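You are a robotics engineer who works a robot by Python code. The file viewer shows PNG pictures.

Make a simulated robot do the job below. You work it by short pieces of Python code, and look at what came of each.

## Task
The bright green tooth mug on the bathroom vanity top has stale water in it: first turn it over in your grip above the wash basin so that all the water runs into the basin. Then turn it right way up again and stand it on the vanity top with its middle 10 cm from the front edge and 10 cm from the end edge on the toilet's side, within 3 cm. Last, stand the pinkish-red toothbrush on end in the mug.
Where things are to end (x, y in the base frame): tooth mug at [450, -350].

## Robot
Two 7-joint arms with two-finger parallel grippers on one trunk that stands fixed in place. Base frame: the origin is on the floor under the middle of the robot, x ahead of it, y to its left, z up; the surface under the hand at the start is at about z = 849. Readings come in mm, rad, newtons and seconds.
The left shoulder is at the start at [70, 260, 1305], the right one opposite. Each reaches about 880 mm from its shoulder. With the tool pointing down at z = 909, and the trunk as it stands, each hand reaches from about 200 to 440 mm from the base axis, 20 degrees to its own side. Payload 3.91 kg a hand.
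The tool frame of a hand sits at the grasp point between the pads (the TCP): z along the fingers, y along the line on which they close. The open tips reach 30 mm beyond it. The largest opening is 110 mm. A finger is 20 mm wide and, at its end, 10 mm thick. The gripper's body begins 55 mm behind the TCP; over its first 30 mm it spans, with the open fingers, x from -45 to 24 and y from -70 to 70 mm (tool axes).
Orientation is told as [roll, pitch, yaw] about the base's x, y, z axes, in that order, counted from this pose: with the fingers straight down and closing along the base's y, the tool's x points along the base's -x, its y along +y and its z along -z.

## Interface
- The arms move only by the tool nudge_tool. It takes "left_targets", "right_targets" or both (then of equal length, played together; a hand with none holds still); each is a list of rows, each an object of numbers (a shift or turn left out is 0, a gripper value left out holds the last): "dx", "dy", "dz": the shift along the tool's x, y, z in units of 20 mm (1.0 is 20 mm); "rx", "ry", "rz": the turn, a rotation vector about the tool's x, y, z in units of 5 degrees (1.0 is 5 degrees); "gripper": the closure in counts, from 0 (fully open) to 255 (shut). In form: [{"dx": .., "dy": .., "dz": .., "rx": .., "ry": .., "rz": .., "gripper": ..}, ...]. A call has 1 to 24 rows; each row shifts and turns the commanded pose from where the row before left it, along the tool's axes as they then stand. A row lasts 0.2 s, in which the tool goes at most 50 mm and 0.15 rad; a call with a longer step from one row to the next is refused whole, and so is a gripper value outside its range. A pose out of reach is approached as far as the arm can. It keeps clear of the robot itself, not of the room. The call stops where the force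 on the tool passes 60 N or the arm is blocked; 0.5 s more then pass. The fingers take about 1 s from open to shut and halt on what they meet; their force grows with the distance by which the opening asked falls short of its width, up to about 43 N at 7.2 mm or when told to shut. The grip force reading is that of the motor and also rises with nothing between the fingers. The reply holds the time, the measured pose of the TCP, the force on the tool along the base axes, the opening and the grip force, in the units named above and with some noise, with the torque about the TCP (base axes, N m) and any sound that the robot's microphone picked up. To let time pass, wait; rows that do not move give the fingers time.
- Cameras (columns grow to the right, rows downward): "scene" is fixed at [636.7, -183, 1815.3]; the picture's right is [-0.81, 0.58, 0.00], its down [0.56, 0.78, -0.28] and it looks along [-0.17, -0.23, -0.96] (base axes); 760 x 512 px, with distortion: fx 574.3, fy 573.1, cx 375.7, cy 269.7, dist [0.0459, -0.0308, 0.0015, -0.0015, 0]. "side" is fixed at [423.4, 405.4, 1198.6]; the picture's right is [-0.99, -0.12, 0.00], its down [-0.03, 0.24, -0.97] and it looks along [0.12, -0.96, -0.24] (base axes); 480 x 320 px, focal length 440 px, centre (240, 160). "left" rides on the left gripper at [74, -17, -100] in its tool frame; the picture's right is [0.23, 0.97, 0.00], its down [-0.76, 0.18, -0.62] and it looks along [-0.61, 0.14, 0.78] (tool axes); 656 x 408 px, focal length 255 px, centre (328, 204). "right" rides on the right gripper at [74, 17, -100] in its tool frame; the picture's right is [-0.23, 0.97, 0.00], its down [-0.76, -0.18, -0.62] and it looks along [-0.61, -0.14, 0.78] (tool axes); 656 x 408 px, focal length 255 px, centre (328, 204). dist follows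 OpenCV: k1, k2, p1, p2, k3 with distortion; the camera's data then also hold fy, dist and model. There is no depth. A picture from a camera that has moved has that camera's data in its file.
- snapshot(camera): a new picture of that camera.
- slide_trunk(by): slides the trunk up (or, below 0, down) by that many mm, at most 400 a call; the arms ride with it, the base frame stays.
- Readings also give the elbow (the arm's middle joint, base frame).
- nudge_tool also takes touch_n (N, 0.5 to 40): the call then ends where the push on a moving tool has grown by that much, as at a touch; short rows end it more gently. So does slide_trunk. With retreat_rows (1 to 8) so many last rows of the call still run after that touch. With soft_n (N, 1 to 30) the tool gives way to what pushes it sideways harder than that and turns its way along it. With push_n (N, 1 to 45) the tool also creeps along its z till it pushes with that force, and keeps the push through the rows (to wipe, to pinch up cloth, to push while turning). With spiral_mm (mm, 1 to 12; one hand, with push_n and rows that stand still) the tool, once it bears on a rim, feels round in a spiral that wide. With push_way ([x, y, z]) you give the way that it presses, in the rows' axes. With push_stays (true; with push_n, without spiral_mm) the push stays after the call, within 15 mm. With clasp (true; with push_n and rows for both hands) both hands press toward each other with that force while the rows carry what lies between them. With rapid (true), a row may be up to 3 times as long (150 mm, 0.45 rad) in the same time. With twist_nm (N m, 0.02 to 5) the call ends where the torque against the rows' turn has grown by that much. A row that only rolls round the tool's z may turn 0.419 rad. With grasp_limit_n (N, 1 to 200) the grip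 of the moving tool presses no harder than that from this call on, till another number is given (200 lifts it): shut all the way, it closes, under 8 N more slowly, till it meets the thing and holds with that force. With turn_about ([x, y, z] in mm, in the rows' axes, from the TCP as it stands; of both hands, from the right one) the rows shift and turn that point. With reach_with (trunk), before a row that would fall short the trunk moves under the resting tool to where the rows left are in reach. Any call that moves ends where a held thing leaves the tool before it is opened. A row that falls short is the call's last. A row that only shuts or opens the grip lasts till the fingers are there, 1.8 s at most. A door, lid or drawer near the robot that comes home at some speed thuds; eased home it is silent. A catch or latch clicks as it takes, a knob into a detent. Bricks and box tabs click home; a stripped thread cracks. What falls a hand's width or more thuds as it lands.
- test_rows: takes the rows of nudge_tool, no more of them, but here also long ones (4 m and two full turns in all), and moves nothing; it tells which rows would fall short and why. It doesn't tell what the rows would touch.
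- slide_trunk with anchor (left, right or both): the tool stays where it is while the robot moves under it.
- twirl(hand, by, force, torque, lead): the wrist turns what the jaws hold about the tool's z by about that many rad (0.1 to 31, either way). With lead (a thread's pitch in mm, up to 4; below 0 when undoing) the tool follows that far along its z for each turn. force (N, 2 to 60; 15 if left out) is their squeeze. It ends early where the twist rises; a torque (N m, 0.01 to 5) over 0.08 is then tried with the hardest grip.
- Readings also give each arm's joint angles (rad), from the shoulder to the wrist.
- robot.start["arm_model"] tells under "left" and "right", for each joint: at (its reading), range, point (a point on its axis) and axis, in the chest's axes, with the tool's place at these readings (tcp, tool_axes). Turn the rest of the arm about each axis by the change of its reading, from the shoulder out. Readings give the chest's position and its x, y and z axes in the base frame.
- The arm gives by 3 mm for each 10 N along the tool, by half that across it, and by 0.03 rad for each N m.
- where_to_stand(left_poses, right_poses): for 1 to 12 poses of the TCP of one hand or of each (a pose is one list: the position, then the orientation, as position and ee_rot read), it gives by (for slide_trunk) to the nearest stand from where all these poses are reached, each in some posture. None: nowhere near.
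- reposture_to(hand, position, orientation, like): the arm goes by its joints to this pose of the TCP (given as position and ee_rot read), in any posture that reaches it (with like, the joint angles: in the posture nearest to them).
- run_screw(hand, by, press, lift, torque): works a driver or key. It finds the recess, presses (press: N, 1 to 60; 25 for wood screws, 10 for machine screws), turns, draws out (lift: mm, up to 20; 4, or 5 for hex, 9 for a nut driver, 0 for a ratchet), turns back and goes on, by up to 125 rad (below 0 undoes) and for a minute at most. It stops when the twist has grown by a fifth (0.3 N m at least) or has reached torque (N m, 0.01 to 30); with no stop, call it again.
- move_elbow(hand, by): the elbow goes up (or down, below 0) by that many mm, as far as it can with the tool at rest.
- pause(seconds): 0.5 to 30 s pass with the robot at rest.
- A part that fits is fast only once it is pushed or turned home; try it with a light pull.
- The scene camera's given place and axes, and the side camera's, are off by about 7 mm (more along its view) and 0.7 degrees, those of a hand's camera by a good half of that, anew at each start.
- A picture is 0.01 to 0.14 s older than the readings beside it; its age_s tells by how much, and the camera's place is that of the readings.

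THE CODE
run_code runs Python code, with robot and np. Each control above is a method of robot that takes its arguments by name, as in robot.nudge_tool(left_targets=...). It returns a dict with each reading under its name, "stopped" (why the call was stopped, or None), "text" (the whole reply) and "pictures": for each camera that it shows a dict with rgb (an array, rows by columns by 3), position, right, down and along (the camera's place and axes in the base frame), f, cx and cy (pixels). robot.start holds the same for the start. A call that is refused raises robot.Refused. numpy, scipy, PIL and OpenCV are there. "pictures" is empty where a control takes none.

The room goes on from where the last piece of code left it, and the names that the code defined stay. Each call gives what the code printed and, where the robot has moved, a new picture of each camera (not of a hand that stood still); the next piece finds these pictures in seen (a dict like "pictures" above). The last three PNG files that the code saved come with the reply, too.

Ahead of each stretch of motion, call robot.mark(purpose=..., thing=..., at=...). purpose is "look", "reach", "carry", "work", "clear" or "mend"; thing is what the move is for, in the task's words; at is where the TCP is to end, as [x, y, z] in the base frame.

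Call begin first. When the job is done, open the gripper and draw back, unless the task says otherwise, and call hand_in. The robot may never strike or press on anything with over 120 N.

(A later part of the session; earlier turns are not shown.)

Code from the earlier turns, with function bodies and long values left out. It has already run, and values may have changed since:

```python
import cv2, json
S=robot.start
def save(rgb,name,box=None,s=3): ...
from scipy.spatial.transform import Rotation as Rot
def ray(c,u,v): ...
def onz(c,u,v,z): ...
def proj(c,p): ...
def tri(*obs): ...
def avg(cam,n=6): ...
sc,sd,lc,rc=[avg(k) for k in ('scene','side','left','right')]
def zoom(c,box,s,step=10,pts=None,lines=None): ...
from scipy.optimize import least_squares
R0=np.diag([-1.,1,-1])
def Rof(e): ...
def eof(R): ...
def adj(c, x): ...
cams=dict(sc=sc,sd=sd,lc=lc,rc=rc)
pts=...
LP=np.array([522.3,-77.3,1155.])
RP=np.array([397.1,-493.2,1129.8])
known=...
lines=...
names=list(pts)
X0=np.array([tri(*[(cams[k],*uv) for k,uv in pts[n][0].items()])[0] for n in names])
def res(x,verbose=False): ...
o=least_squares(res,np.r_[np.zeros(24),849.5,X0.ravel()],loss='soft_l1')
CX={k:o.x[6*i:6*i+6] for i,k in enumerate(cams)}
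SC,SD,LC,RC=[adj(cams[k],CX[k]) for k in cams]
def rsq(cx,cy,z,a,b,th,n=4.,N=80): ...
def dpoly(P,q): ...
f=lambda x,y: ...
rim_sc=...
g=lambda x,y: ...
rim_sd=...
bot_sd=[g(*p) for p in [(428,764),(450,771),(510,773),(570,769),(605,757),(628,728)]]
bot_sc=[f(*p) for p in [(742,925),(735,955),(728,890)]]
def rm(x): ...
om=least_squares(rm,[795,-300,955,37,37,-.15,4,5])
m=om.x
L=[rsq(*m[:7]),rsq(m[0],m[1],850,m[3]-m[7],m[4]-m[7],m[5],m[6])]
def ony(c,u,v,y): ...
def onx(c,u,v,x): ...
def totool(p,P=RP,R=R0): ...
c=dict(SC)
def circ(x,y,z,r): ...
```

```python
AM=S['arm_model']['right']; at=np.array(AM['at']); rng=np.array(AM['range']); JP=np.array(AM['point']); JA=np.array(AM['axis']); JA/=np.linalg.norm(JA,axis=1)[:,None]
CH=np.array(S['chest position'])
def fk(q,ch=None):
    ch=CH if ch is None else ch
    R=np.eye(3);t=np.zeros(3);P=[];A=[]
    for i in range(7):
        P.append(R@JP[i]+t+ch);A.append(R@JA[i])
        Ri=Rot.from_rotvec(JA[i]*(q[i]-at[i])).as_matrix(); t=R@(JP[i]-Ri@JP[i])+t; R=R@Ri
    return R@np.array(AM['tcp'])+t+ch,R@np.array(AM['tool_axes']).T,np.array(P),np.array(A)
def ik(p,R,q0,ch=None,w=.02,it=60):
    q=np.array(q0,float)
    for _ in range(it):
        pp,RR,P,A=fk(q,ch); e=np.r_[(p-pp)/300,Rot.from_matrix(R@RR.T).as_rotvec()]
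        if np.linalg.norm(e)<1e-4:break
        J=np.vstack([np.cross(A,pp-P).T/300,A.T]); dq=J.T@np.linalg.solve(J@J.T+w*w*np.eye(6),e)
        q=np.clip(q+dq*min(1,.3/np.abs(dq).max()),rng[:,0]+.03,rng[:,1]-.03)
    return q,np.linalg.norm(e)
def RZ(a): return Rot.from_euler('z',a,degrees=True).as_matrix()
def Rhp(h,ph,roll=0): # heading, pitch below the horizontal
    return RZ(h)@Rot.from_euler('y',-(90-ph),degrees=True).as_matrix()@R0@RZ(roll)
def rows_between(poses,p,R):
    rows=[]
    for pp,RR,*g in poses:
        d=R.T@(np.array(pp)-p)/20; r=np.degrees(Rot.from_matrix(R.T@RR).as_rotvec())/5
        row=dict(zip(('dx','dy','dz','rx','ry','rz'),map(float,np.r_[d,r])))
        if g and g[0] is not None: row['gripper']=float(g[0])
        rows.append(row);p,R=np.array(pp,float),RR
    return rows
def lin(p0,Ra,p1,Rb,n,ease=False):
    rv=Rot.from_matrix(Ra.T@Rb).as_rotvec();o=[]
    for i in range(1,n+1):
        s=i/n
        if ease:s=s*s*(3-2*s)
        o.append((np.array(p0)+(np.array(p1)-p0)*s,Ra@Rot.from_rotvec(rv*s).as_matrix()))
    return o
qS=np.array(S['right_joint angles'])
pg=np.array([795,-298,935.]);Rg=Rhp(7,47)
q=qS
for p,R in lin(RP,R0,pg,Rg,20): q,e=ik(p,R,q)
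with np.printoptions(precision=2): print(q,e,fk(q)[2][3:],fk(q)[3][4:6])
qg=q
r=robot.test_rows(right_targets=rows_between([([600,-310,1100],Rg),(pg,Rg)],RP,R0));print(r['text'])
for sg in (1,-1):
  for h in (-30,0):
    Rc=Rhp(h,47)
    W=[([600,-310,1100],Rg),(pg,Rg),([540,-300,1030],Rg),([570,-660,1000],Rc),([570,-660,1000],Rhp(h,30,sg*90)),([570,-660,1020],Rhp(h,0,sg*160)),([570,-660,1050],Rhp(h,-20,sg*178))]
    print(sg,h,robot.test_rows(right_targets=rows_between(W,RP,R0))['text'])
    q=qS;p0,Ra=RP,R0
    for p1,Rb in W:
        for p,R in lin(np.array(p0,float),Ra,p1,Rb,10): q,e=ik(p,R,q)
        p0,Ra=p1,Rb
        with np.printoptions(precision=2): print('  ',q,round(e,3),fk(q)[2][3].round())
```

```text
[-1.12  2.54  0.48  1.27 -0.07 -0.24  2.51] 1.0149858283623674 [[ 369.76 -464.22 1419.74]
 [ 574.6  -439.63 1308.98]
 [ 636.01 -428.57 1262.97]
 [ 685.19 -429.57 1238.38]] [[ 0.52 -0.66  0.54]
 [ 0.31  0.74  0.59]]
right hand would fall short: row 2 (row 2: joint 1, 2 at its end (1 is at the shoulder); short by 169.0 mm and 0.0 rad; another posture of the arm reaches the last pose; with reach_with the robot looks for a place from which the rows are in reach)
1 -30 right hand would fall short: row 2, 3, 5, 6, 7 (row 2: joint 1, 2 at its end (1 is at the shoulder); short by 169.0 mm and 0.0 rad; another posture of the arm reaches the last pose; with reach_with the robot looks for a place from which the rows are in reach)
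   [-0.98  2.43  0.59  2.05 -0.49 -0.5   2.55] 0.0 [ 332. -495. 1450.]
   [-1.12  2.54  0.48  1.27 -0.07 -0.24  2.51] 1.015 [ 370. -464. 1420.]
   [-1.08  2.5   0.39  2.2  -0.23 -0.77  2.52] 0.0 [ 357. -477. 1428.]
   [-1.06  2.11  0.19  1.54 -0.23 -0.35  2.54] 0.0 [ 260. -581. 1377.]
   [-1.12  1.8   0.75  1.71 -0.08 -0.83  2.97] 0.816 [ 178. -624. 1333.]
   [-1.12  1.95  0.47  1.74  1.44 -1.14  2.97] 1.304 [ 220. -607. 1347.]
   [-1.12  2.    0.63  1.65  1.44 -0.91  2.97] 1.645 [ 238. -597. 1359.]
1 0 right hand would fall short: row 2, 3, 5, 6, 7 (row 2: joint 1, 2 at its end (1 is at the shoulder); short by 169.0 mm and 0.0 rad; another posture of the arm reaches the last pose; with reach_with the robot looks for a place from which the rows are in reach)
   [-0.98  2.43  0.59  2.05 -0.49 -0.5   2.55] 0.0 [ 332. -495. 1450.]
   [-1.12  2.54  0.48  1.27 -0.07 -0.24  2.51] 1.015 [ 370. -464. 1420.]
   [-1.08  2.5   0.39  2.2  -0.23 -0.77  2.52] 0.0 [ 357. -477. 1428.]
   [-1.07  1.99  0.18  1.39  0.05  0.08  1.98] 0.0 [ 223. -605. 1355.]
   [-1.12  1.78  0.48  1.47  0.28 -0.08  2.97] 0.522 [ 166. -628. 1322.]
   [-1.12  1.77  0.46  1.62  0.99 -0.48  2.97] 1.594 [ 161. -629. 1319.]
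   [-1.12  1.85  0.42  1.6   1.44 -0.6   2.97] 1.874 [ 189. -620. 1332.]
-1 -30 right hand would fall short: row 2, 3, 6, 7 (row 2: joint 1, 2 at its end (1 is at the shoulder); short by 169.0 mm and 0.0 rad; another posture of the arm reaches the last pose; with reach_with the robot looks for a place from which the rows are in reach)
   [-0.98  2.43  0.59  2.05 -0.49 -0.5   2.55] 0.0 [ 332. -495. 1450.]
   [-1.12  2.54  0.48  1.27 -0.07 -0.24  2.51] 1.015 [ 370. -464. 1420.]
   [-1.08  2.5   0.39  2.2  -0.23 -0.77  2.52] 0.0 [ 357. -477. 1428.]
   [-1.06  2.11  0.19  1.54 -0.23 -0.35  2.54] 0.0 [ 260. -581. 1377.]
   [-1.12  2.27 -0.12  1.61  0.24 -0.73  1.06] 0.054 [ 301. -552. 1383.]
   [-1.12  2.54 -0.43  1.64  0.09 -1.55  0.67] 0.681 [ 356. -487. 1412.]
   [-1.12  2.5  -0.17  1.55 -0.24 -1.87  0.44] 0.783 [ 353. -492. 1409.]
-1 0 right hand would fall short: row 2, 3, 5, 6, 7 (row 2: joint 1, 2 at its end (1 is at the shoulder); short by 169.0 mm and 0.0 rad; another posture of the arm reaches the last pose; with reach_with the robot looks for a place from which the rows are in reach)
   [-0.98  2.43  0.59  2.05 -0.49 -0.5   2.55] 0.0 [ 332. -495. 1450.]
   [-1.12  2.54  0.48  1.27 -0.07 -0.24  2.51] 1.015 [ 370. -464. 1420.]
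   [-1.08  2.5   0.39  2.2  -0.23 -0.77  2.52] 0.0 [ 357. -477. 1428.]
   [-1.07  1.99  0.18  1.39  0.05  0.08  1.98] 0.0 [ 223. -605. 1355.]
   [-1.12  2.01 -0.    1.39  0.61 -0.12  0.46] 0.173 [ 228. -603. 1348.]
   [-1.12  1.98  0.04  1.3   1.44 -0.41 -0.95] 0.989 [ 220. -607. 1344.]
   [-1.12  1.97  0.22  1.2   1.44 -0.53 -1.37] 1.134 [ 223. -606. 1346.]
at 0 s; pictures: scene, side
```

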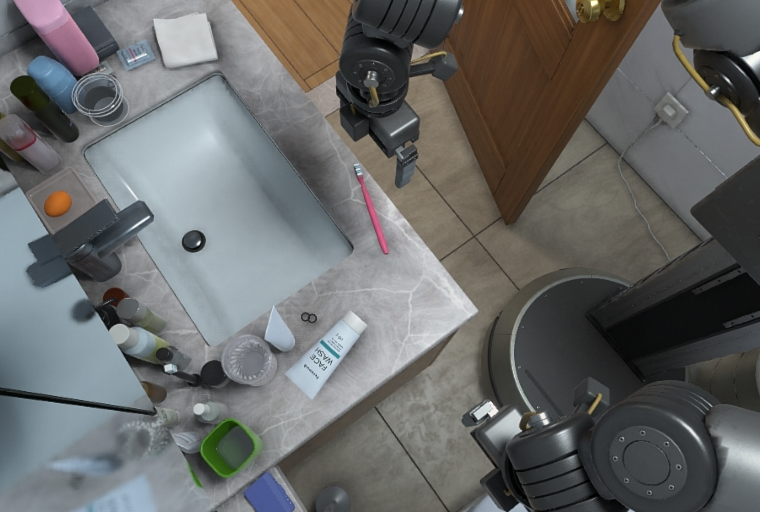

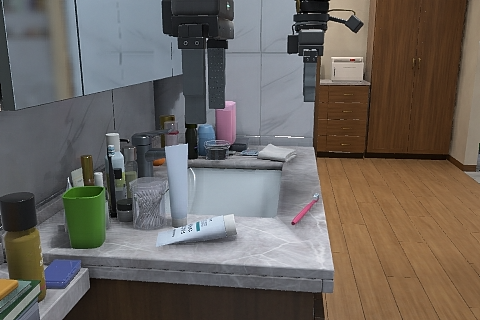

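```python
import time
def rod(a,t):
    K=np.array([[0,-a[2],a[1]],[a[2],0,-a[0]],[-a[1],a[0],0]]);return np.eye(3)+np.sin(t)*K+(1-np.cos(t))*K@K
TCP0=np.array(AM['tcp']);TA=np.array(AM['tool_axes']).T
def fk(q,ch=None):
    ch=CH if ch is None else ch
    R=np.eye(3);t=np.zeros(3);P=[];A=[]
    for i in range(7):
        P.append(R@JP[i]+t+ch);A.append(R@JA[i])
        Ri=rod(JA[i],q[i]-at[i]); t=R@(JP[i]-Ri@JP[i])+t; R=R@Ri
    return R@TCP0+t+ch,R@TA,np.array(P),np.array(A)
def rv(M): return cv2.Rodrigues(M)[0][:,0]
mid=rng.mean(1);half=(rng[:,1]-rng[:,0])/2
def ik(p,R,q0,ch=None,w=.02,it=40,ns=0.):
    q=np.array(q0,float)
    for k in range(it):
        pp,RR,P,A=fk(q,ch); e=np.r_[(p-pp)/300,rv(R@RR.T)]
        if np.linalg.norm(e)<3e-4 and (k>2 or not ns):break
        J=np.vstack([np.cross(A,pp-P).T/300,A.T]);free=np.ones(7)
        for _ in range(3):
            Jf=J*free;Ji=Jf.T@np.linalg.inv(Jf@Jf.T+w*w*np.eye(6));dq=Ji@e
            if ns and k<2: dq+=(np.diag(free)-Ji@Jf)@(-ns*((q-mid)/half)**5)
            bad=((q+dq<rng[:,0]+.03)|(q+dq>rng[:,1]-.03))&(free>0)&((q<rng[:,0]+.031)|(q>rng[:,1]-.031))
            if not bad.any():break
            free[bad]=0
        q=np.clip(q+dq*min(1,.4/(np.abs(dq).max()+1e-9)),rng[:,0]+.03,rng[:,1]-.03)
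    return q,np.linalg.norm(e)
rs=np.random.RandomState(0)
def sols(p,R,ch=None,n=40):
    o=[]
    for i in range(n):
        q,e=ik(np.array(p,float),R,mid+half*rs.uniform(-.9,.9,7),ch)
        if e<1e-3 and all(np.abs(q-x).max()>.35 for x in o):o.append(q)
    return sorted(o,key=lambda q:q[0])
np.set_printoptions(precision=2)
for dz in (0,-150):
  ch=CH+[0,0,dz]
  for n,p,R in [('grasp',pg,Rg),('place',[450,-350,935],Rhp(0,47)),('pour',[570,-660,1040],Rhp(-10,-15,180))]:
    print(dz,n)
    for q in sols(p,R,ch): print('   ',q,fk(q,ch)[2][3].round())
```

```text
0 grasp
    [ 0.79  0.12  0.03  0.91 -0.35 -0.94  0.15] [ 359. -307. 1064.]
    [ 0.8  -0.05  0.33  0.94 -0.02 -1.   -0.4 ] [ 362. -251. 1063.]
    [ 0.87 -0.17  0.57  0.93  0.24 -0.97 -0.84] [ 374. -213. 1083.]
    [ 0.89  0.31 -0.43  0.86 -0.58 -0.74  0.74] [ 370. -365. 1098.]
    [ 0.98 -0.25  0.84  0.89  0.45 -0.88 -1.24] [ 391. -189. 1115.]
    [ 1.03  0.42 -0.9   0.85 -0.63 -0.52  1.17] [ 385. -393. 1140.]
    [ 1.18  0.47 -1.35  0.86 -0.58 -0.34  1.52] [ 399. -403. 1180.]
    [ 1.49  0.38 -2.29  0.92 -0.29 -0.09  2.23] [ 427. -380. 1258.]
0 place
    [ 0.01  0.71 -0.05  2.26 -1.18 -1.07  1.69] [ 103. -506. 1018.]
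    [ 0.07  0.    0.05  2.26  1.44 -1.61 -1.47] [ 127. -263.  930.]
    [ 0.16 -0.37  0.51  2.27  0.79 -1.59 -1.41] [ 154. -139.  956.]
    [ 0.38  1.14 -0.88  2.27 -0.54 -1.05  1.77] [ 155. -594. 1145.]
    [ 0.97  1.2  -1.69  2.27 -0.23 -1.05  1.81] [ 204. -603. 1210.]
0 pour
    [ 0.02  0.9  -0.2   1.3   0.52  0.25 -2.13] [ 105. -554. 1068.]
    [ 0.14  0.48  0.65  1.31 -0.46  0.27 -2.81] [ 141. -451.  985.]
    [ 0.18  1.06 -0.71  1.24  0.87  0.11 -1.87] [ 130. -582. 1112.]
    [ 0.48  0.28  1.31  1.16 -1.14 -0.09  2.96] [ 243. -395.  995.]
    [ 0.5   1.14 -1.33  1.16  1.13 -0.08 -1.67] [ 164. -592. 1147.]
    [ 0.69  0.27  1.7   1.05 -1.39 -0.42  2.74] [ 294. -390. 1027.]
    [ 1.03  1.08 -2.36  1.03  1.43 -0.49 -1.4 ] [ 228. -584. 1185.]
    [ 1.26  0.48  2.23  1.08  1.34 -1.86 -0.36] [ 373. -457. 1190.]
-150 grasp
    [ 0.91  0.02  0.22  1.18 -0.33 -1.36  0.01] [ 388. -276.  948.]
    [ 0.93 -0.08  0.26  1.19  0.22 -1.37 -0.55] [ 391. -238.  954.]
    [ 0.95  0.16  0.08  1.1  -0.77 -1.25  0.54] [ 393. -323.  966.]
    [ 1.1  -0.23  0.52  1.07  0.87 -1.19 -1.35] [ 413. -188. 1010.]
    [ 1.19  0.46 -0.7   1.02 -1.03 -0.73  1.35] [ 402. -410. 1049.]
    [ 1.45  0.55 -1.39  1.07 -0.89 -0.37  1.76] [ 407. -432. 1122.]
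    [ 1.63 -0.33  1.79  1.06  0.91 -0.42 -2.36] [ 438. -168. 1171.]
    [ 1.81  0.46 -2.27  1.16 -0.5  -0.06  2.3 ] [ 415. -407. 1218.]
-150 place
-150 pour
    [-0.1   1.24 -0.14  1.63  0.54 -0.1  -1.96] [  89. -617. 1026.]
    [ 0.14  0.65  0.61  1.64 -0.4  -0.07 -2.5 ] [ 136. -503.  872.]
    [ 0.16  1.4  -0.65  1.61  0.78 -0.17 -1.82] [ 108. -630. 1078.]
    [ 0.64  0.3   1.26  1.54 -1.19 -0.39 -2.96] [ 288. -401.  879.]
    [ 1.45  0.27  1.76  1.52  1.28 -1.94  0.13] [ 423. -391. 1108.]
    [ 1.7   1.4  -2.54  1.56  1.1  -0.34 -1.63] [ 156. -630. 1142.]
at 0 s; pictures: none, as the robot has not moved
```

```python
print('door',onz(SC,508,224,0),onz(SC,513,224,0),onz(SC,445,85,0),'wall',onz(SC,585,118,0),onz(SC,703,239,0))
for pp in ([560,-300,1130],[600,-290,1130],[640,-290,1100]):
    Rp=Rhp(3,47);q=np.array([1.18,0.47,-1.35,0.86,-0.58,-0.34,1.52])
    for p,R in lin(pg,Rg,pp,Rp,8): q,e=ik(p,R,q)
    print(pp,q,e)
    for s in np.linspace(0,1,9):
        p,R,P,A=fk(qS+(q-qS)*s);print('    ',p.round(),R[:,2],P[3].round())
def box(x,y,z,st=5):
    g=[np.linspace(a,b,max(2,int(abs(b-a)/st)+1)) for a,b in(x,y,z)];G=np.stack(np.meshgrid(*g,indexing='ij'),-1)
    M=np.ones(G.shape[:3],bool);M[1:-1,1:-1,1:-1]=0;return G[M]
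def cyl(c,a,r,l0,l1,st=6):
    a=np.array(a,float);a/=np.linalg.norm(a);u=np.cross(a,[.3,.5,.81]);u/=np.linalg.norm(u);v=np.cross(a,u);o=[]
    for l in np.linspace(l0,l1,max(2,int((l1-l0)/st)+1)):
        for rr in ([r] if l0<l<l1 else np.linspace(r,1,max(2,int(r/st)))):
            t=np.linspace(0,6.283,max(4,int(6.28*rr/st)));o.append(np.array(c)+l*a+rr*(np.outer(np.cos(t),u)+np.outer(np.sin(t),v)))
    return np.vstack(o)
def gripper(op):
    h=op/2;F=[]
    for s in(1,-1):F+=[box((-10,10),(s*h,s*(h+10)),(0,30),2.5),box((-11,11),(s*h,s*(h+15)),(-55,0),2.5)]
    return dict(fing=np.vstack(F),body=np.vstack([box((-24,24),(-55,55),(-103,-55)),box((-45,-24),(-16,16),(-94,-57)),cyl([0,0,0],[0,0,1],35,-160,-103)]),cam=box((62,97),(3,31),(-135,-97)))
from scipy.spatial import cKDTree as KD
def tube(b,t1,t2,r):
    o=[];b=np.array(b,float);t1=np.array(t1,float);t2=np.array(t2,float);c=(t1+t2)/2;a=(t1-c);L=np.linalg.norm(a);a/=L;n=np.cross(a,[0,0,1]);t=np.linspace(0,6.283,40)
    for s in np.linspace(0,1,50):o.append(b+(c-b)*s+np.outer(np.cos(t),a)*(r+(L-r)*s)+np.outer(np.sin(t),n)*(r*(1-s**1.5)+1))
    return np.vstack(o)
MUG=np.vstack([rsq(m[0],m[1],z,34.7-6.5*(947.5-z)/98,34.7-6.5*(947.5-z)/98,m[5],m[6],200) for z in np.linspace(849.5,947.5,40)])
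OB=dict(bottle=np.vstack([cyl([798,-366,0],[0,0,1],17.5,849,926,2),cyl([798,-366,0],[0,0,1],9,926,966,2)]),jar=cyl([708,-391.5,0],[0,0,1],39,849,942,3),
 tube=tube([649,-399,849],[667,-382,1017],[631,-416,1017],17),tube2=tube([848,-346,849],[852,-360,957],[842,-330,957],16),
 mirror=box((806,930),(-1080,-150),(1112,1500),8),tap=np.vstack([box((695,830),(-712,-665),(915,960)),box((740,850),(-712,-670),(960,1000))]),
 fw=cyl([527,-357,869],[145,32,0],22,0,150,5),yellow=cyl([830,-160,0],[0,0,1],28,820,985))
OT={k:KD(v) for k,v in OB.items()};MT=KD(MUG)
def clear(p,R,op,q=None,extra=None,thr=25,mug=True):
    G={k:v@R.T+p for k,v in gripper(op).items()}
    if extra is not None:G['load']=extra@R.T+p
    if q is not None:
        _,_,P,A=fk(q);G['wrist']=np.vstack([cyl(P[5],A[5],38,-50,50),cyl(P[4],A[4],48,-55,55),cyl(P[3],P[4]-P[3],50,0,230,10)])
    o={}
    for g,X in G.items():
        for k,T in list(OT.items())+([('mug',MT)] if mug else []):
            d=T.query(X,distance_upper_bound=thr)[0].min()
            if d<thr:o[g+'-'+k]=round(float(d),1)
    return o
for h,ph,zt,op,ut,vt in [(11,47,935,80,0,2),(7,47,935,80,0,2),(7,50,932,80,3,2),(9,50,932,80,3,2),(11,50,930,80,3,2),(11,52,932,80,3,2),(9,50,925,80,0,2)]:
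    p=np.array([m[0],m[1],zt])+RZ(11.3)@[ut,vt,0];R=Rhp(h,ph);q,e=ik(p,R,[1.18,0.47,-1.35,0.86,-0.58,-0.34,1.52])
    print((h,ph,zt,op,ut,vt),round(e,3),q,clear(p,R,op,q,thr=40))
```

```text
door [-168.43 -485.22   -0.  ] [-182.15 -475.33    0.  ] [ -330.82 -1039.33     0.  ] wall [-653.53 -637.92    0.  ] [-661.95  -62.72    0.  ]
[560, -300, 1130] [ 1.56  0.9  -1.4   2.2  -1.44 -0.61  2.74] 0.00010650731994074554
     [ 397. -493. 1131.] [-0.  0. -1.] [ 188. -569. 1493.]
     [ 375. -538. 1122.] [ 0.11 -0.   -0.99] [ 129. -602. 1460.]
     [ 363. -552. 1095.] [ 0.19  0.02 -0.98] [  93. -625. 1408.]
     [ 370. -538. 1062.] [ 0.25  0.05 -0.97] [  86. -637. 1348.]
     [ 397. -503. 1037.] [ 0.31  0.09 -0.95] [ 108. -638. 1294.]
     [ 436. -454. 1030.] [ 0.38  0.11 -0.92] [ 154. -628. 1257.]
     [ 481. -399. 1043.] [ 0.45  0.11 -0.88] [ 214. -607. 1246.]
     [ 524. -346. 1078.] [ 0.56  0.08 -0.83] [ 276. -577. 1263.]
     [ 560. -300. 1130.] [ 0.68  0.04 -0.73] [ 329. -539. 1309.]
[600, -290, 1130] [ 1.47  0.83 -1.28  2.03 -1.44 -0.63  2.59] 1.0474565937000258e-05
     [ 397. -493. 1131.] [-0.  0. -1.] [ 188. -569. 1493.]
     [ 381. -540. 1122.] [ 0.12  0.   -0.99] [ 131. -604. 1457.]
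     [ 374. -559. 1095.] [ 0.21  0.02 -0.98] [  96. -627. 1402.]
     [ 385. -549. 1061.] [ 0.28  0.05 -0.96] [  91. -638. 1340.]
     [ 416. -516. 1034.] [ 0.34  0.09 -0.94] [ 114. -637. 1283.]
     [ 461. -466. 1024.] [ 0.39  0.11 -0.91] [ 162. -624. 1243.]
     [ 511. -407. 1037.] [ 0.46  0.11 -0.88] [ 224. -599. 1229.]
     [ 560. -347. 1073.] [ 0.56  0.08 -0.82] [ 290. -564. 1244.]
     [ 600. -290. 1130.] [ 0.68  0.04 -0.73] [ 346. -520. 1288.]
[640, -290, 1100] [ 1.33  0.78 -1.17  1.85 -1.33 -0.7   2.35] 2.9394731258422525e-05
     [ 397. -493. 1131.] [-0.  0. -1.] [ 188. -569. 1493.]
     [ 390. -544. 1121.] [ 0.14  0.   -0.99] [ 133. -604. 1454.]
     [ 388. -568. 1093.] [ 0.24  0.01 -0.97] [ 100. -628. 1397.]
     [ 403. -565. 1056.] [ 0.32  0.04 -0.95] [  94. -638. 1333.]
     [ 436. -537. 1024.] [ 0.38  0.07 -0.92] [ 117. -636. 1273.]
     [ 484. -488. 1008.] [ 0.43  0.09 -0.9 ] [ 163. -621. 1229.]
     [ 539. -426. 1015.] [ 0.49  0.09 -0.86] [ 225. -593. 1208.]
     [ 594. -358. 1046.] [ 0.57  0.08 -0.82] [ 292. -555. 1215.]
     [ 640. -290. 1100.] [ 0.68  0.04 -0.73] [ 353. -508. 1249.]
(11, 47, 935, 80, 0, 2) 0.0 [ 1.19  0.47 -1.36  0.85 -0.58 -0.28  1.47] {'fing-bottle': 1.7, 'fing-jar': 33.7, 'fing-tube2': 6.7, 'fing-mug': 3.3, 'body-bottle': 22.4, 'body-jar': 21.6, 'body-mug': 22.3, 'wrist-tube': 34.2}
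(7, 47, 935, 80, 0, 2) 0.0 [ 1.18  0.47 -1.35  0.87 -0.58 -0.35  1.52] {'fing-bottle': 1.6, 'fing-jar': 31.9, 'fing-tube2': 10.0, 'fing-mug': 2.8, 'body-bottle': 25.7, 'body-jar': 20.7, 'body-mug': 22.0}
(7, 50, 932, 80, 3, 2) 0.0 [ 1.21  0.42 -1.35  0.77 -0.64 -0.31  1.51] {'fing-bottle': 1.2, 'fing-jar': 34.6, 'fing-tube2': 7.2, 'fing-mug': 2.6, 'body-bottle': 21.4, 'body-jar': 23.0, 'body-mug': 18.7}
(9, 50, 932, 80, 3, 2) 0.0 [ 1.21  0.42 -1.36  0.76 -0.64 -0.27  1.49] {'fing-bottle': 1.0, 'fing-jar': 35.5, 'fing-tube2': 5.6, 'fing-mug': 3.0, 'body-bottle': 19.8, 'body-jar': 23.4, 'body-mug': 18.8, 'wrist-tube': 38.7}
(11, 50, 930, 80, 3, 2) 0.0 [ 1.21  0.42 -1.37  0.74 -0.64 -0.24  1.46] {'fing-bottle': 0.8, 'fing-jar': 35.3, 'fing-tube2': 3.7, 'fing-mug': 3.4, 'body-bottle': 16.9, 'body-jar': 22.8, 'body-mug': 17.4, 'wrist-tube': 34.4}
(11, 52, 932, 80, 3, 2) 0.0 [ 1.23  0.4  -1.37  0.69 -0.69 -0.22  1.45] {'fing-bottle': 1.0, 'fing-jar': 38.3, 'fing-tube2': 4.5, 'fing-mug': 3.4, 'body-bottle': 18.2, 'body-jar': 26.1, 'body-mug': 19.6, 'wrist-tube': 37.0}
(9, 50, 925, 80, 0, 2) 0.0 [ 1.2   0.43 -1.36  0.76 -0.63 -0.28  1.49] {'fing-bottle': 0.6, 'fing-jar': 29.0, 'fing-tube2': 7.6, 'fing-mug': 3.1, 'body-bottle': 16.8, 'body-jar': 16.8, 'body-mug': 15.4, 'wrist-tube': 36.5}
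at 0 s; pictures: none, as the robot has not moved
```

```python
for pp,ph in (([520,-310,1090],52),([560,-300,1080],50),([580,-295,1075],50),([560,-300,1060],50)):
  for q3 in (-1.4,-1.8,-2.1):
    Rp=Rhp(3,ph);q=np.array([1.5,.85,q3,2.1,-1.,-.5,2.4])
    for i in range(8): q[2]=q3;q,e=ik(np.array(pp,float),Rp,q)
    T=[fk(qS+(q-qS)*s) for s in np.linspace(0,1,13)]
    cl={}
    for s,t in zip(np.linspace(0,1,13),T):
        for k,v in clear(t[0],t[1],110,qS+(q-qS)*s,thr=90).items():cl[k]=min(v,cl.get(k,999))
    print(pp,ph,q,round(e,4),'minz',round(min(t[0][2] for t in T)),'elbow',T[-1][2][3].round(),cl)
```

```text
[520, -310, 1090] 52 [ 1.52  0.95 -1.46  2.3  -1.43 -0.61  2.8 ] 0.0 minz 1015 elbow [ 316. -550. 1298.] {}
[520, -310, 1090] 52 [ 1.76  0.94 -1.8   2.3  -1.23 -0.6   2.8 ] 0.0 minz 1009 elbow [ 315. -548. 1345.] {}
[520, -310, 1090] 52 [ 1.95  0.89 -2.1   2.3  -1.04 -0.6   2.8 ] 0.0 minz 1001 elbow [ 316. -538. 1388.] {}
[560, -300, 1080] 50 [ 1.44  0.9  -1.4   2.15 -1.36 -0.67  2.65] 0.0 minz 1004 elbow [ 328. -538. 1277.] {'fing-tube': 76.5}
[560, -300, 1080] 50 [ 1.71  0.89 -1.8   2.16 -1.13 -0.64  2.68] 0.0 minz 997 elbow [ 330. -536. 1334.] {'fing-tube': 79.7}
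[560, -300, 1080] 50 [ 1.9   0.84 -2.1   2.16 -0.94 -0.62  2.7 ] 0.0 minz 989 elbow [ 333. -524. 1379.] {'fing-fw': 79.4, 'fing-tube': 80.2}
[580, -295, 1075] 50 [ 1.43  0.87 -1.4   2.06 -1.31 -0.67  2.57] 0.0 minz 998 elbow [ 335. -530. 1273.] {'fing-tube': 59.5}
[580, -295, 1075] 50 [ 1.69  0.86 -1.8   2.08 -1.08 -0.63  2.62] 0.0 minz 991 elbow [ 339. -528. 1331.] {'fing-tube': 66.1, 'fing-fw': 87.2}
[580, -295, 1075] 50 [ 1.88  0.81 -2.1   2.09 -0.9  -0.6   2.66] 0.0 minz 982 elbow [ 343. -515. 1376.] {'fing-fw': 66.1, 'fing-tube': 68.9}
[560, -300, 1060] 50 [ 1.38  0.9  -1.4   2.13 -1.31 -0.71  2.6 ] 0.0 minz 994 elbow [ 325. -539. 1263.] {'fing-tube': 70.5}
[560, -300, 1060] 50 [ 1.65  0.9  -1.8   2.14 -1.08 -0.68  2.63] 0.0 minz 986 elbow [ 330. -537. 1319.] {'fing-fw': 83.3, 'fing-tube': 70.5}
[560, -300, 1060] 50 [ 1.84  0.84 -2.1   2.15 -0.9  -0.66  2.66] 0.0 minz 979 elbow [ 336. -525. 1364.] {'fing-fw': 69.3, 'fing-tube': 70.5}
at 0 s; pictures: none, as the robot has not moved
```

```python
def show(r):
    global last
    last=r
    print({k:r[k] for k in r if k.startswith('right_') or k in('stopped','time_s','chest position')}); 
    print([l for l in r['text'].split('\n') if not l.startswith(('left_','right_','chest','trunk','time_s'))])
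robot.mark(purpose='reach',thing='bright green tooth mug',at=[791,-298,936])
try:
    r=robot.reposture_to(hand='right',position=[570,-297,1078],orientation=list(map(float,eof(Rhp(3,50)))),like=[1.5,0.88,-1.5,2.1,-1.27,-0.66,2.62]);show(r)
except robot.Refused as e: print('refused',e)
```

```text
{'stopped': None, 'time_s': 4.3, 'right_position': [569.5, -296.6, 1077.8], 'right_ee_rot': [0.003, -0.696, 0.051], 'right_force': [-0.6, 0.0, 0.1], 'right_moment': [-0.03, 0.01, 0.01], 'right_finger_gap': 109.8, 'right_finger_force': 0.1, 'right_joint angles': [1.518, 0.888, -1.517, 2.108, -1.274, -0.649, 2.623], 'right_elbow': [334.3, -536.2, 1291.6], 'chest position': [-1.1, -2.1, 1303.2]}
[]
at 4 s; pictures: scene, right, side
```

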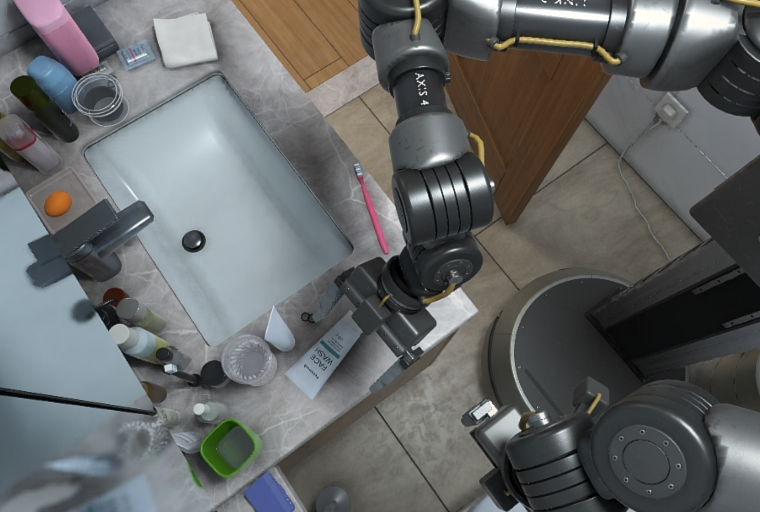

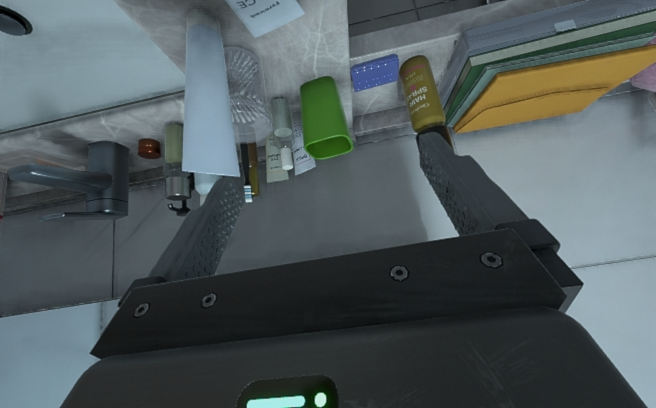

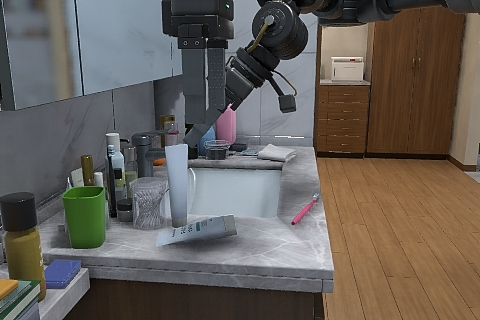

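```python
def hand(n=5): return adj(avg('right',n),CX['rc'])
def pose(n=6):
    L=[robot.snapshot(camera='side') for i in range(n)]
    if 'right_position' not in L[0]: return np.array(last['right_position']),Rof(last['right_ee_rot'])
    return np.mean([l['right_position'] for l in L],0),Rot.from_matrix([Rof(l['right_ee_rot']) for l in L]).mean().as_matrix()
print(robot.snapshot(camera='side').keys())
H1=hand();p1,R1=pose();print(p1,eof(R1))
L=[rsq(*m[:7]),rsq(m[0],m[1],850,m[3]-m[7],m[4]-m[7],m[5],m[6]),circ(798,-366,965,9),circ(798,-366,849,17),circ(798,-366,925,17),circ(708,-391.5,941,39),np.array([[667,-382,1017],[631,-416,1017]])]
c=dict(H1);c['rgb']=H1['rgb']*1.4
zoom(c,(170,20,400,200),6,lines=L).save('a.png');zoom(c,(250,65,370,190),9).save('b.png')
```

```text
dict_keys(['stopped', 'text', 'taken', 'pictures'])
[ 569.5 -296.6 1077.8] [ 0.   -0.7   0.05]
at 4 s; pictures: a.png, b.png
```

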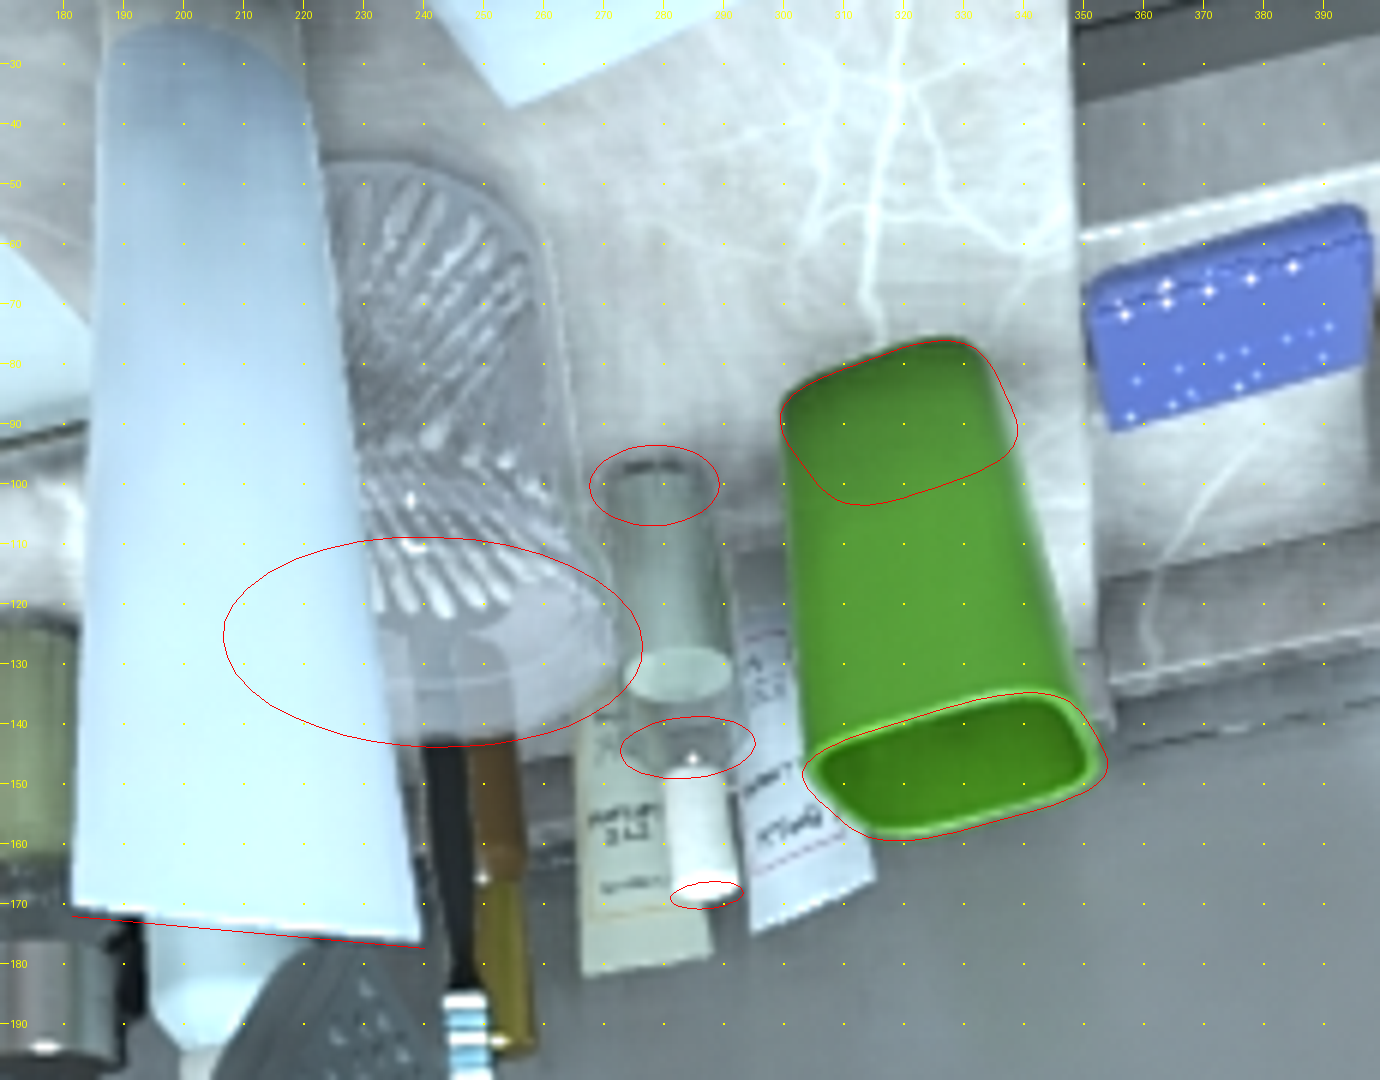

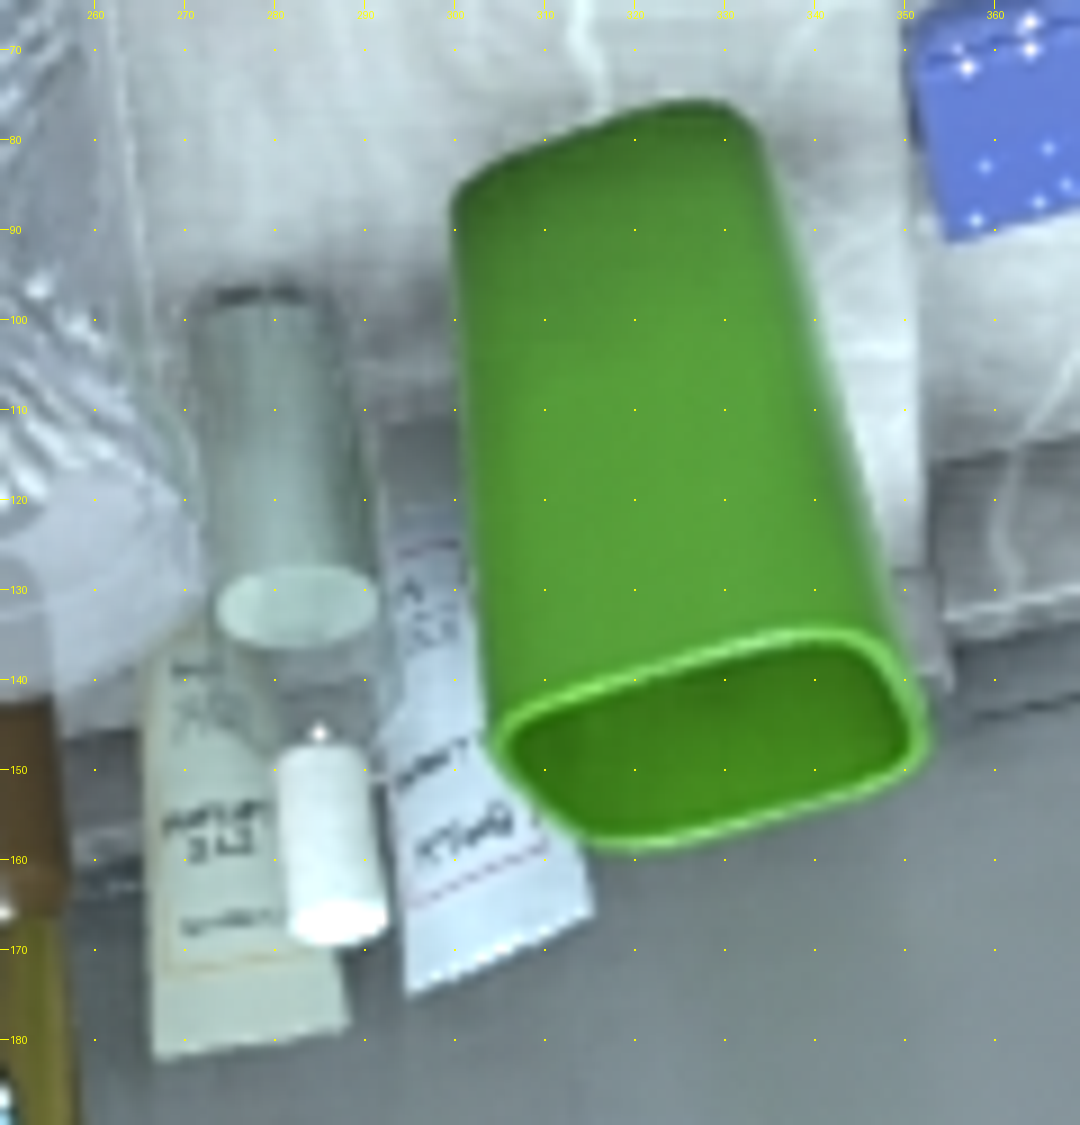

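```python
from scipy.interpolate import PchipInterpolator, CubicSpline
from scipy.spatial.transform import RotationSpline
OB['bottle']=np.vstack([cyl([798,-366,0],[0,0,1],16.8,849,921,2),cyl([798,-366,0],[0,0,1],13,921,927,2),cyl([798,-366,0],[0,0,1],8.5,926,965,2)]);OT['bottle']=KD(OB['bottle'])
print(tri((H1,294.5,175),(SD,67.5,176.5)),onz(H1,315.5,166,957))
def prof(n,a=.25,b=.3):
    t=(np.arange(n)+.5)/n;v=np.minimum(1,np.minimum(t/a if a else 9,(1-t)/b if b else 9));return np.cumsum(v)/v.sum()
def path(W,n,a=.25,b=.3,kr=250):
    P=np.array([w[0] for w in W],float);Rs=[w[1] for w in W]
    d=[max(np.linalg.norm(P[i+1]-P[i]),kr*np.linalg.norm(rv(Rs[i].T@Rs[i+1])),1e-3) for i in range(len(W)-1)];s=np.r_[0,np.cumsum(d)];s/=s[-1]
    Q=Rot.from_matrix(Rs).as_quat()
    for i in range(1,len(Q)):
        if Q[i]@Q[i-1]<0:Q[i]*=-1
    fp=PchipInterpolator(s,P);fq=PchipInterpolator(s,Q)
    return [(fp(x),Rot.from_quat(fq(x)).as_matrix()) for x in np.clip(prof(n,a,b),0,1)]
def cnt(op): return (110-op)/110*255
def check(T,op,extra=None,thr=25,mug=True,every=2,q=None):
    q=np.array(last['right_joint angles']) if q is None else q
    for i,(p,R,*_) in enumerate(T):
        q,e=ik(p,R,q,ns=.05)
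        if i%every==every-1 or i==len(T)-1: print(i,p.round(),q,round(e,3),clear(p,R,op,q,extra,thr,mug))
    return q
cp,cR=np.array([570,-297,1078.]),Rhp(3,50)
def test(T):
    rows=rows_between(T,cp,cR)
    print('max step',max(20*np.linalg.norm([r['dx'],r['dy'],r['dz']]) for r in rows),max(np.radians(5*np.linalg.norm([r['rx'],r['ry'],r['rz']])) for r in rows),robot.test_rows(right_targets=rows)['text'])
def go(T,**kw):
    global cp,cR
    r=robot.nudge_tool(right_targets=rows_between(T,cp,cR),**kw);show(r)
    if r['stopped']: cp,cR=np.array(r['right_position']),Rof(r['right_ee_rot'])
    else: cp,cR=np.array(T[-1][0],float),T[-1][1]
    print('err',np.array(r['right_position'])-T[-1][0],np.degrees(rv(Rof(r['right_ee_rot'])@T[-1][1].T)));return r
Rg=Rhp(10,46);pg=np.array([m[0],m[1],933])+RZ(11.3)@[-3,1.5,0]
ppre=pg-Rg[:,2]*62+[-4,0,-2]
T=path([(cp,cR),([680,-300,1022],Rhp(7,47)),(ppre,Rg)],12)
q=check(T,90);check(lin(ppre,Rg,pg,Rg,8),79,q=q,every=1);test(T+[(pg,Rg)]);print(ppre,pg)
```

```text
(array([ 862.55, -369.85,  952.79]), [0.3, 0.3]) [ 829.1 -327.   957. ]
1 [ 585. -297. 1072.] [ 1.5   0.88 -1.53  2.05 -1.2  -0.66  2.54] 0.0 {}
3 [ 623. -298. 1054.] [ 1.43  0.86 -1.52  1.89 -1.04 -0.66  2.31] 0.0 {}
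5 [ 664. -299. 1031.] [ 1.37  0.82 -1.51  1.72 -0.87 -0.61  2.1 ] 0.0 {'fing-tube': 23.5}
7 [ 704. -301. 1007.] [ 1.33  0.76 -1.52  1.52 -0.73 -0.53  1.92] 0.0 {'fing-tube': 22.0, 'body-tube': 24.9}
9 [ 735. -304.  984.] [ 1.29  0.7  -1.53  1.34 -0.63 -0.44  1.79] 0.0 {'fing-bottle': 21.0, 'fing-mug': 21.6, 'body-tube': 15.0}
11 [ 745. -305.  976.] [ 1.28  0.67 -1.52  1.28 -0.61 -0.41  1.74] 0.0 {'fing-bottle': 11.0, 'fing-mug': 13.8, 'body-tube': 14.0}
0 [ 751. -304.  970.] [ 1.27  0.65 -1.52  1.24 -0.59 -0.39  1.73] 0.0 {'fing-bottle': 12.4, 'fing-mug': 5.0, 'body-tube': 14.7}
1 [ 757. -303.  965.] [ 1.26  0.63 -1.52  1.19 -0.58 -0.38  1.71] 0.0 {'fing-bottle': 10.9, 'fing-mug': 3.1, 'body-tube': 15.8}
2 [ 763. -302.  960.] [ 1.26  0.61 -1.52  1.15 -0.57 -0.36  1.69] 0.0 {'fing-bottle': 9.7, 'fing-mug': 2.9, 'body-tube': 20.2}
3 [ 768. -302.  954.] [ 1.25  0.59 -1.51  1.11 -0.56 -0.35  1.67] 0.0 {'fing-bottle': 5.6, 'fing-mug': 3.0}
4 [ 774. -301.  949.] [ 1.24  0.57 -1.51  1.06 -0.55 -0.33  1.65] 0.0 {'fing-bottle': 2.5, 'fing-mug': 3.0}
5 [ 780. -300.  944.] [ 1.24  0.54 -1.51  1.01 -0.54 -0.31  1.63] 0.0 {'fing-bottle': 2.3, 'fing-tube2': 23.1, 'fing-mug': 3.1, 'body-jar': 24.5}
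6 [ 786. -299.  938.] [ 1.23  0.52 -1.51  0.96 -0.53 -0.28  1.61] 0.0 {'fing-bottle': 2.3, 'fing-tube2': 16.5, 'fing-mug': 3.2, 'body-jar': 19.8}
7 [ 792. -298.  933.] [ 1.23  0.49 -1.51  0.9  -0.52 -0.26  1.59] 0.0 {'fing-bottle': 0.9, 'fing-tube2': 9.9, 'fing-mug': 3.3, 'body-bottle': 24.8, 'body-jar': 17.0, 'body-mug': 22.5}
max step 63.44225550988658 0.016841183447799862 every row is in reach
[ 745.1  -305.29  975.6 ] [ 791.51 -297.81  933.  ]
at 4 s; pictures: scene, side
```

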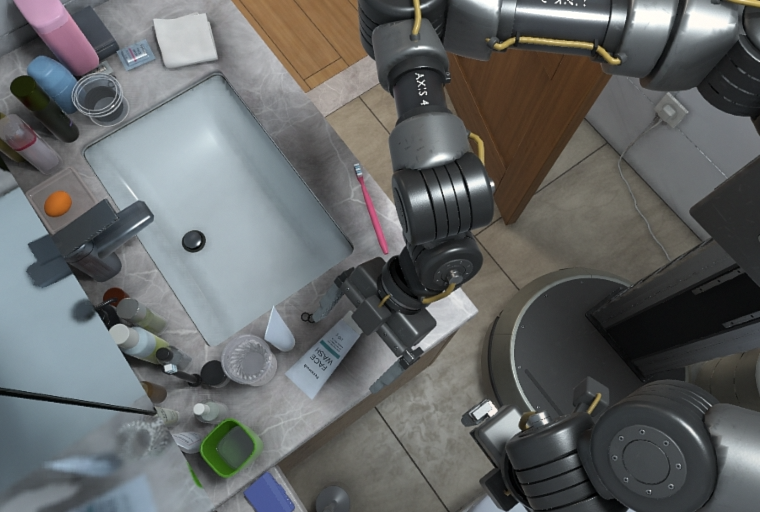

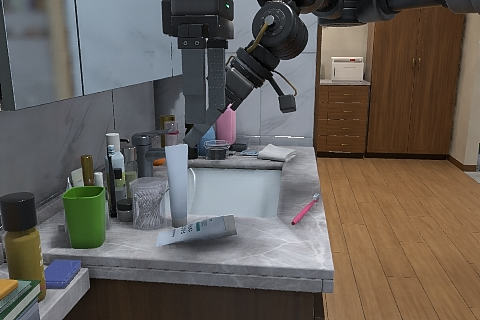

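```python
OB['tube2']=tube([847,-348,849],[863,-370,954],[832,-327,954],17);OT['tube2']=KD(OB['tube2'])
pg=np.array([m[0],m[1],934.5])+RZ(11.3)@[-4,1.5,0]
ppre=pg-Rg[:,2]*60
T=path([(cp,cR),([680,-296,1030],Rhp(7,47)),(ppre,Rg)],12)
T=[(p,R,cnt(78)) for p,R in T]
r=go(T)
H2=hand();L=[rsq(*m[:7]),rsq(m[0],m[1],850,m[3]-m[7],m[4]-m[7],m[5],m[6]),circ(798,-366,965,8.5),circ(798,-366,849,16.5),circ(798,-366,921,16.5)]
pm,Rm=np.array(r['right_position']),Rof(r['right_ee_rot']);h=r['right_finger_gap']/2
for s in(1,-1): L.append(np.array([[10,s*h,-40],[10,s*h,30],[-10,s*h,30],[-10,s*h,-40]])@Rm.T+pm)
c=dict(H2);c['rgb']=H2['rgb']*1.4
zoom(c,(200,20,460,260),5,lines=L).save('a.png')
```

```text
{'stopped': None, 'time_s': 7.2, 'right_position': [749.5, -305.7, 977.7], 'right_ee_rot': [0.002, -0.767, 0.175], 'right_force': [-0.3, -0.7, 0.0], 'right_moment': [0.04, 0.01, -0.01], 'right_finger_gap': 77.9, 'right_finger_force': 0.1, 'right_joint angles': [1.309, 0.663, -1.566, 1.257, -0.599, -0.38, 1.763], 'right_elbow': [377.8, -473.1, 1224.4], 'chest position': [-0.6, -0.3, 1306.4]}
["right joints allow a turn about the tool's z of: [4.538, -5.236]"]
err [ 0.02 -0.46  0.04] [0.07 0.07 0.11]
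at 7 s; pictures: scene, right, side, a.png
```

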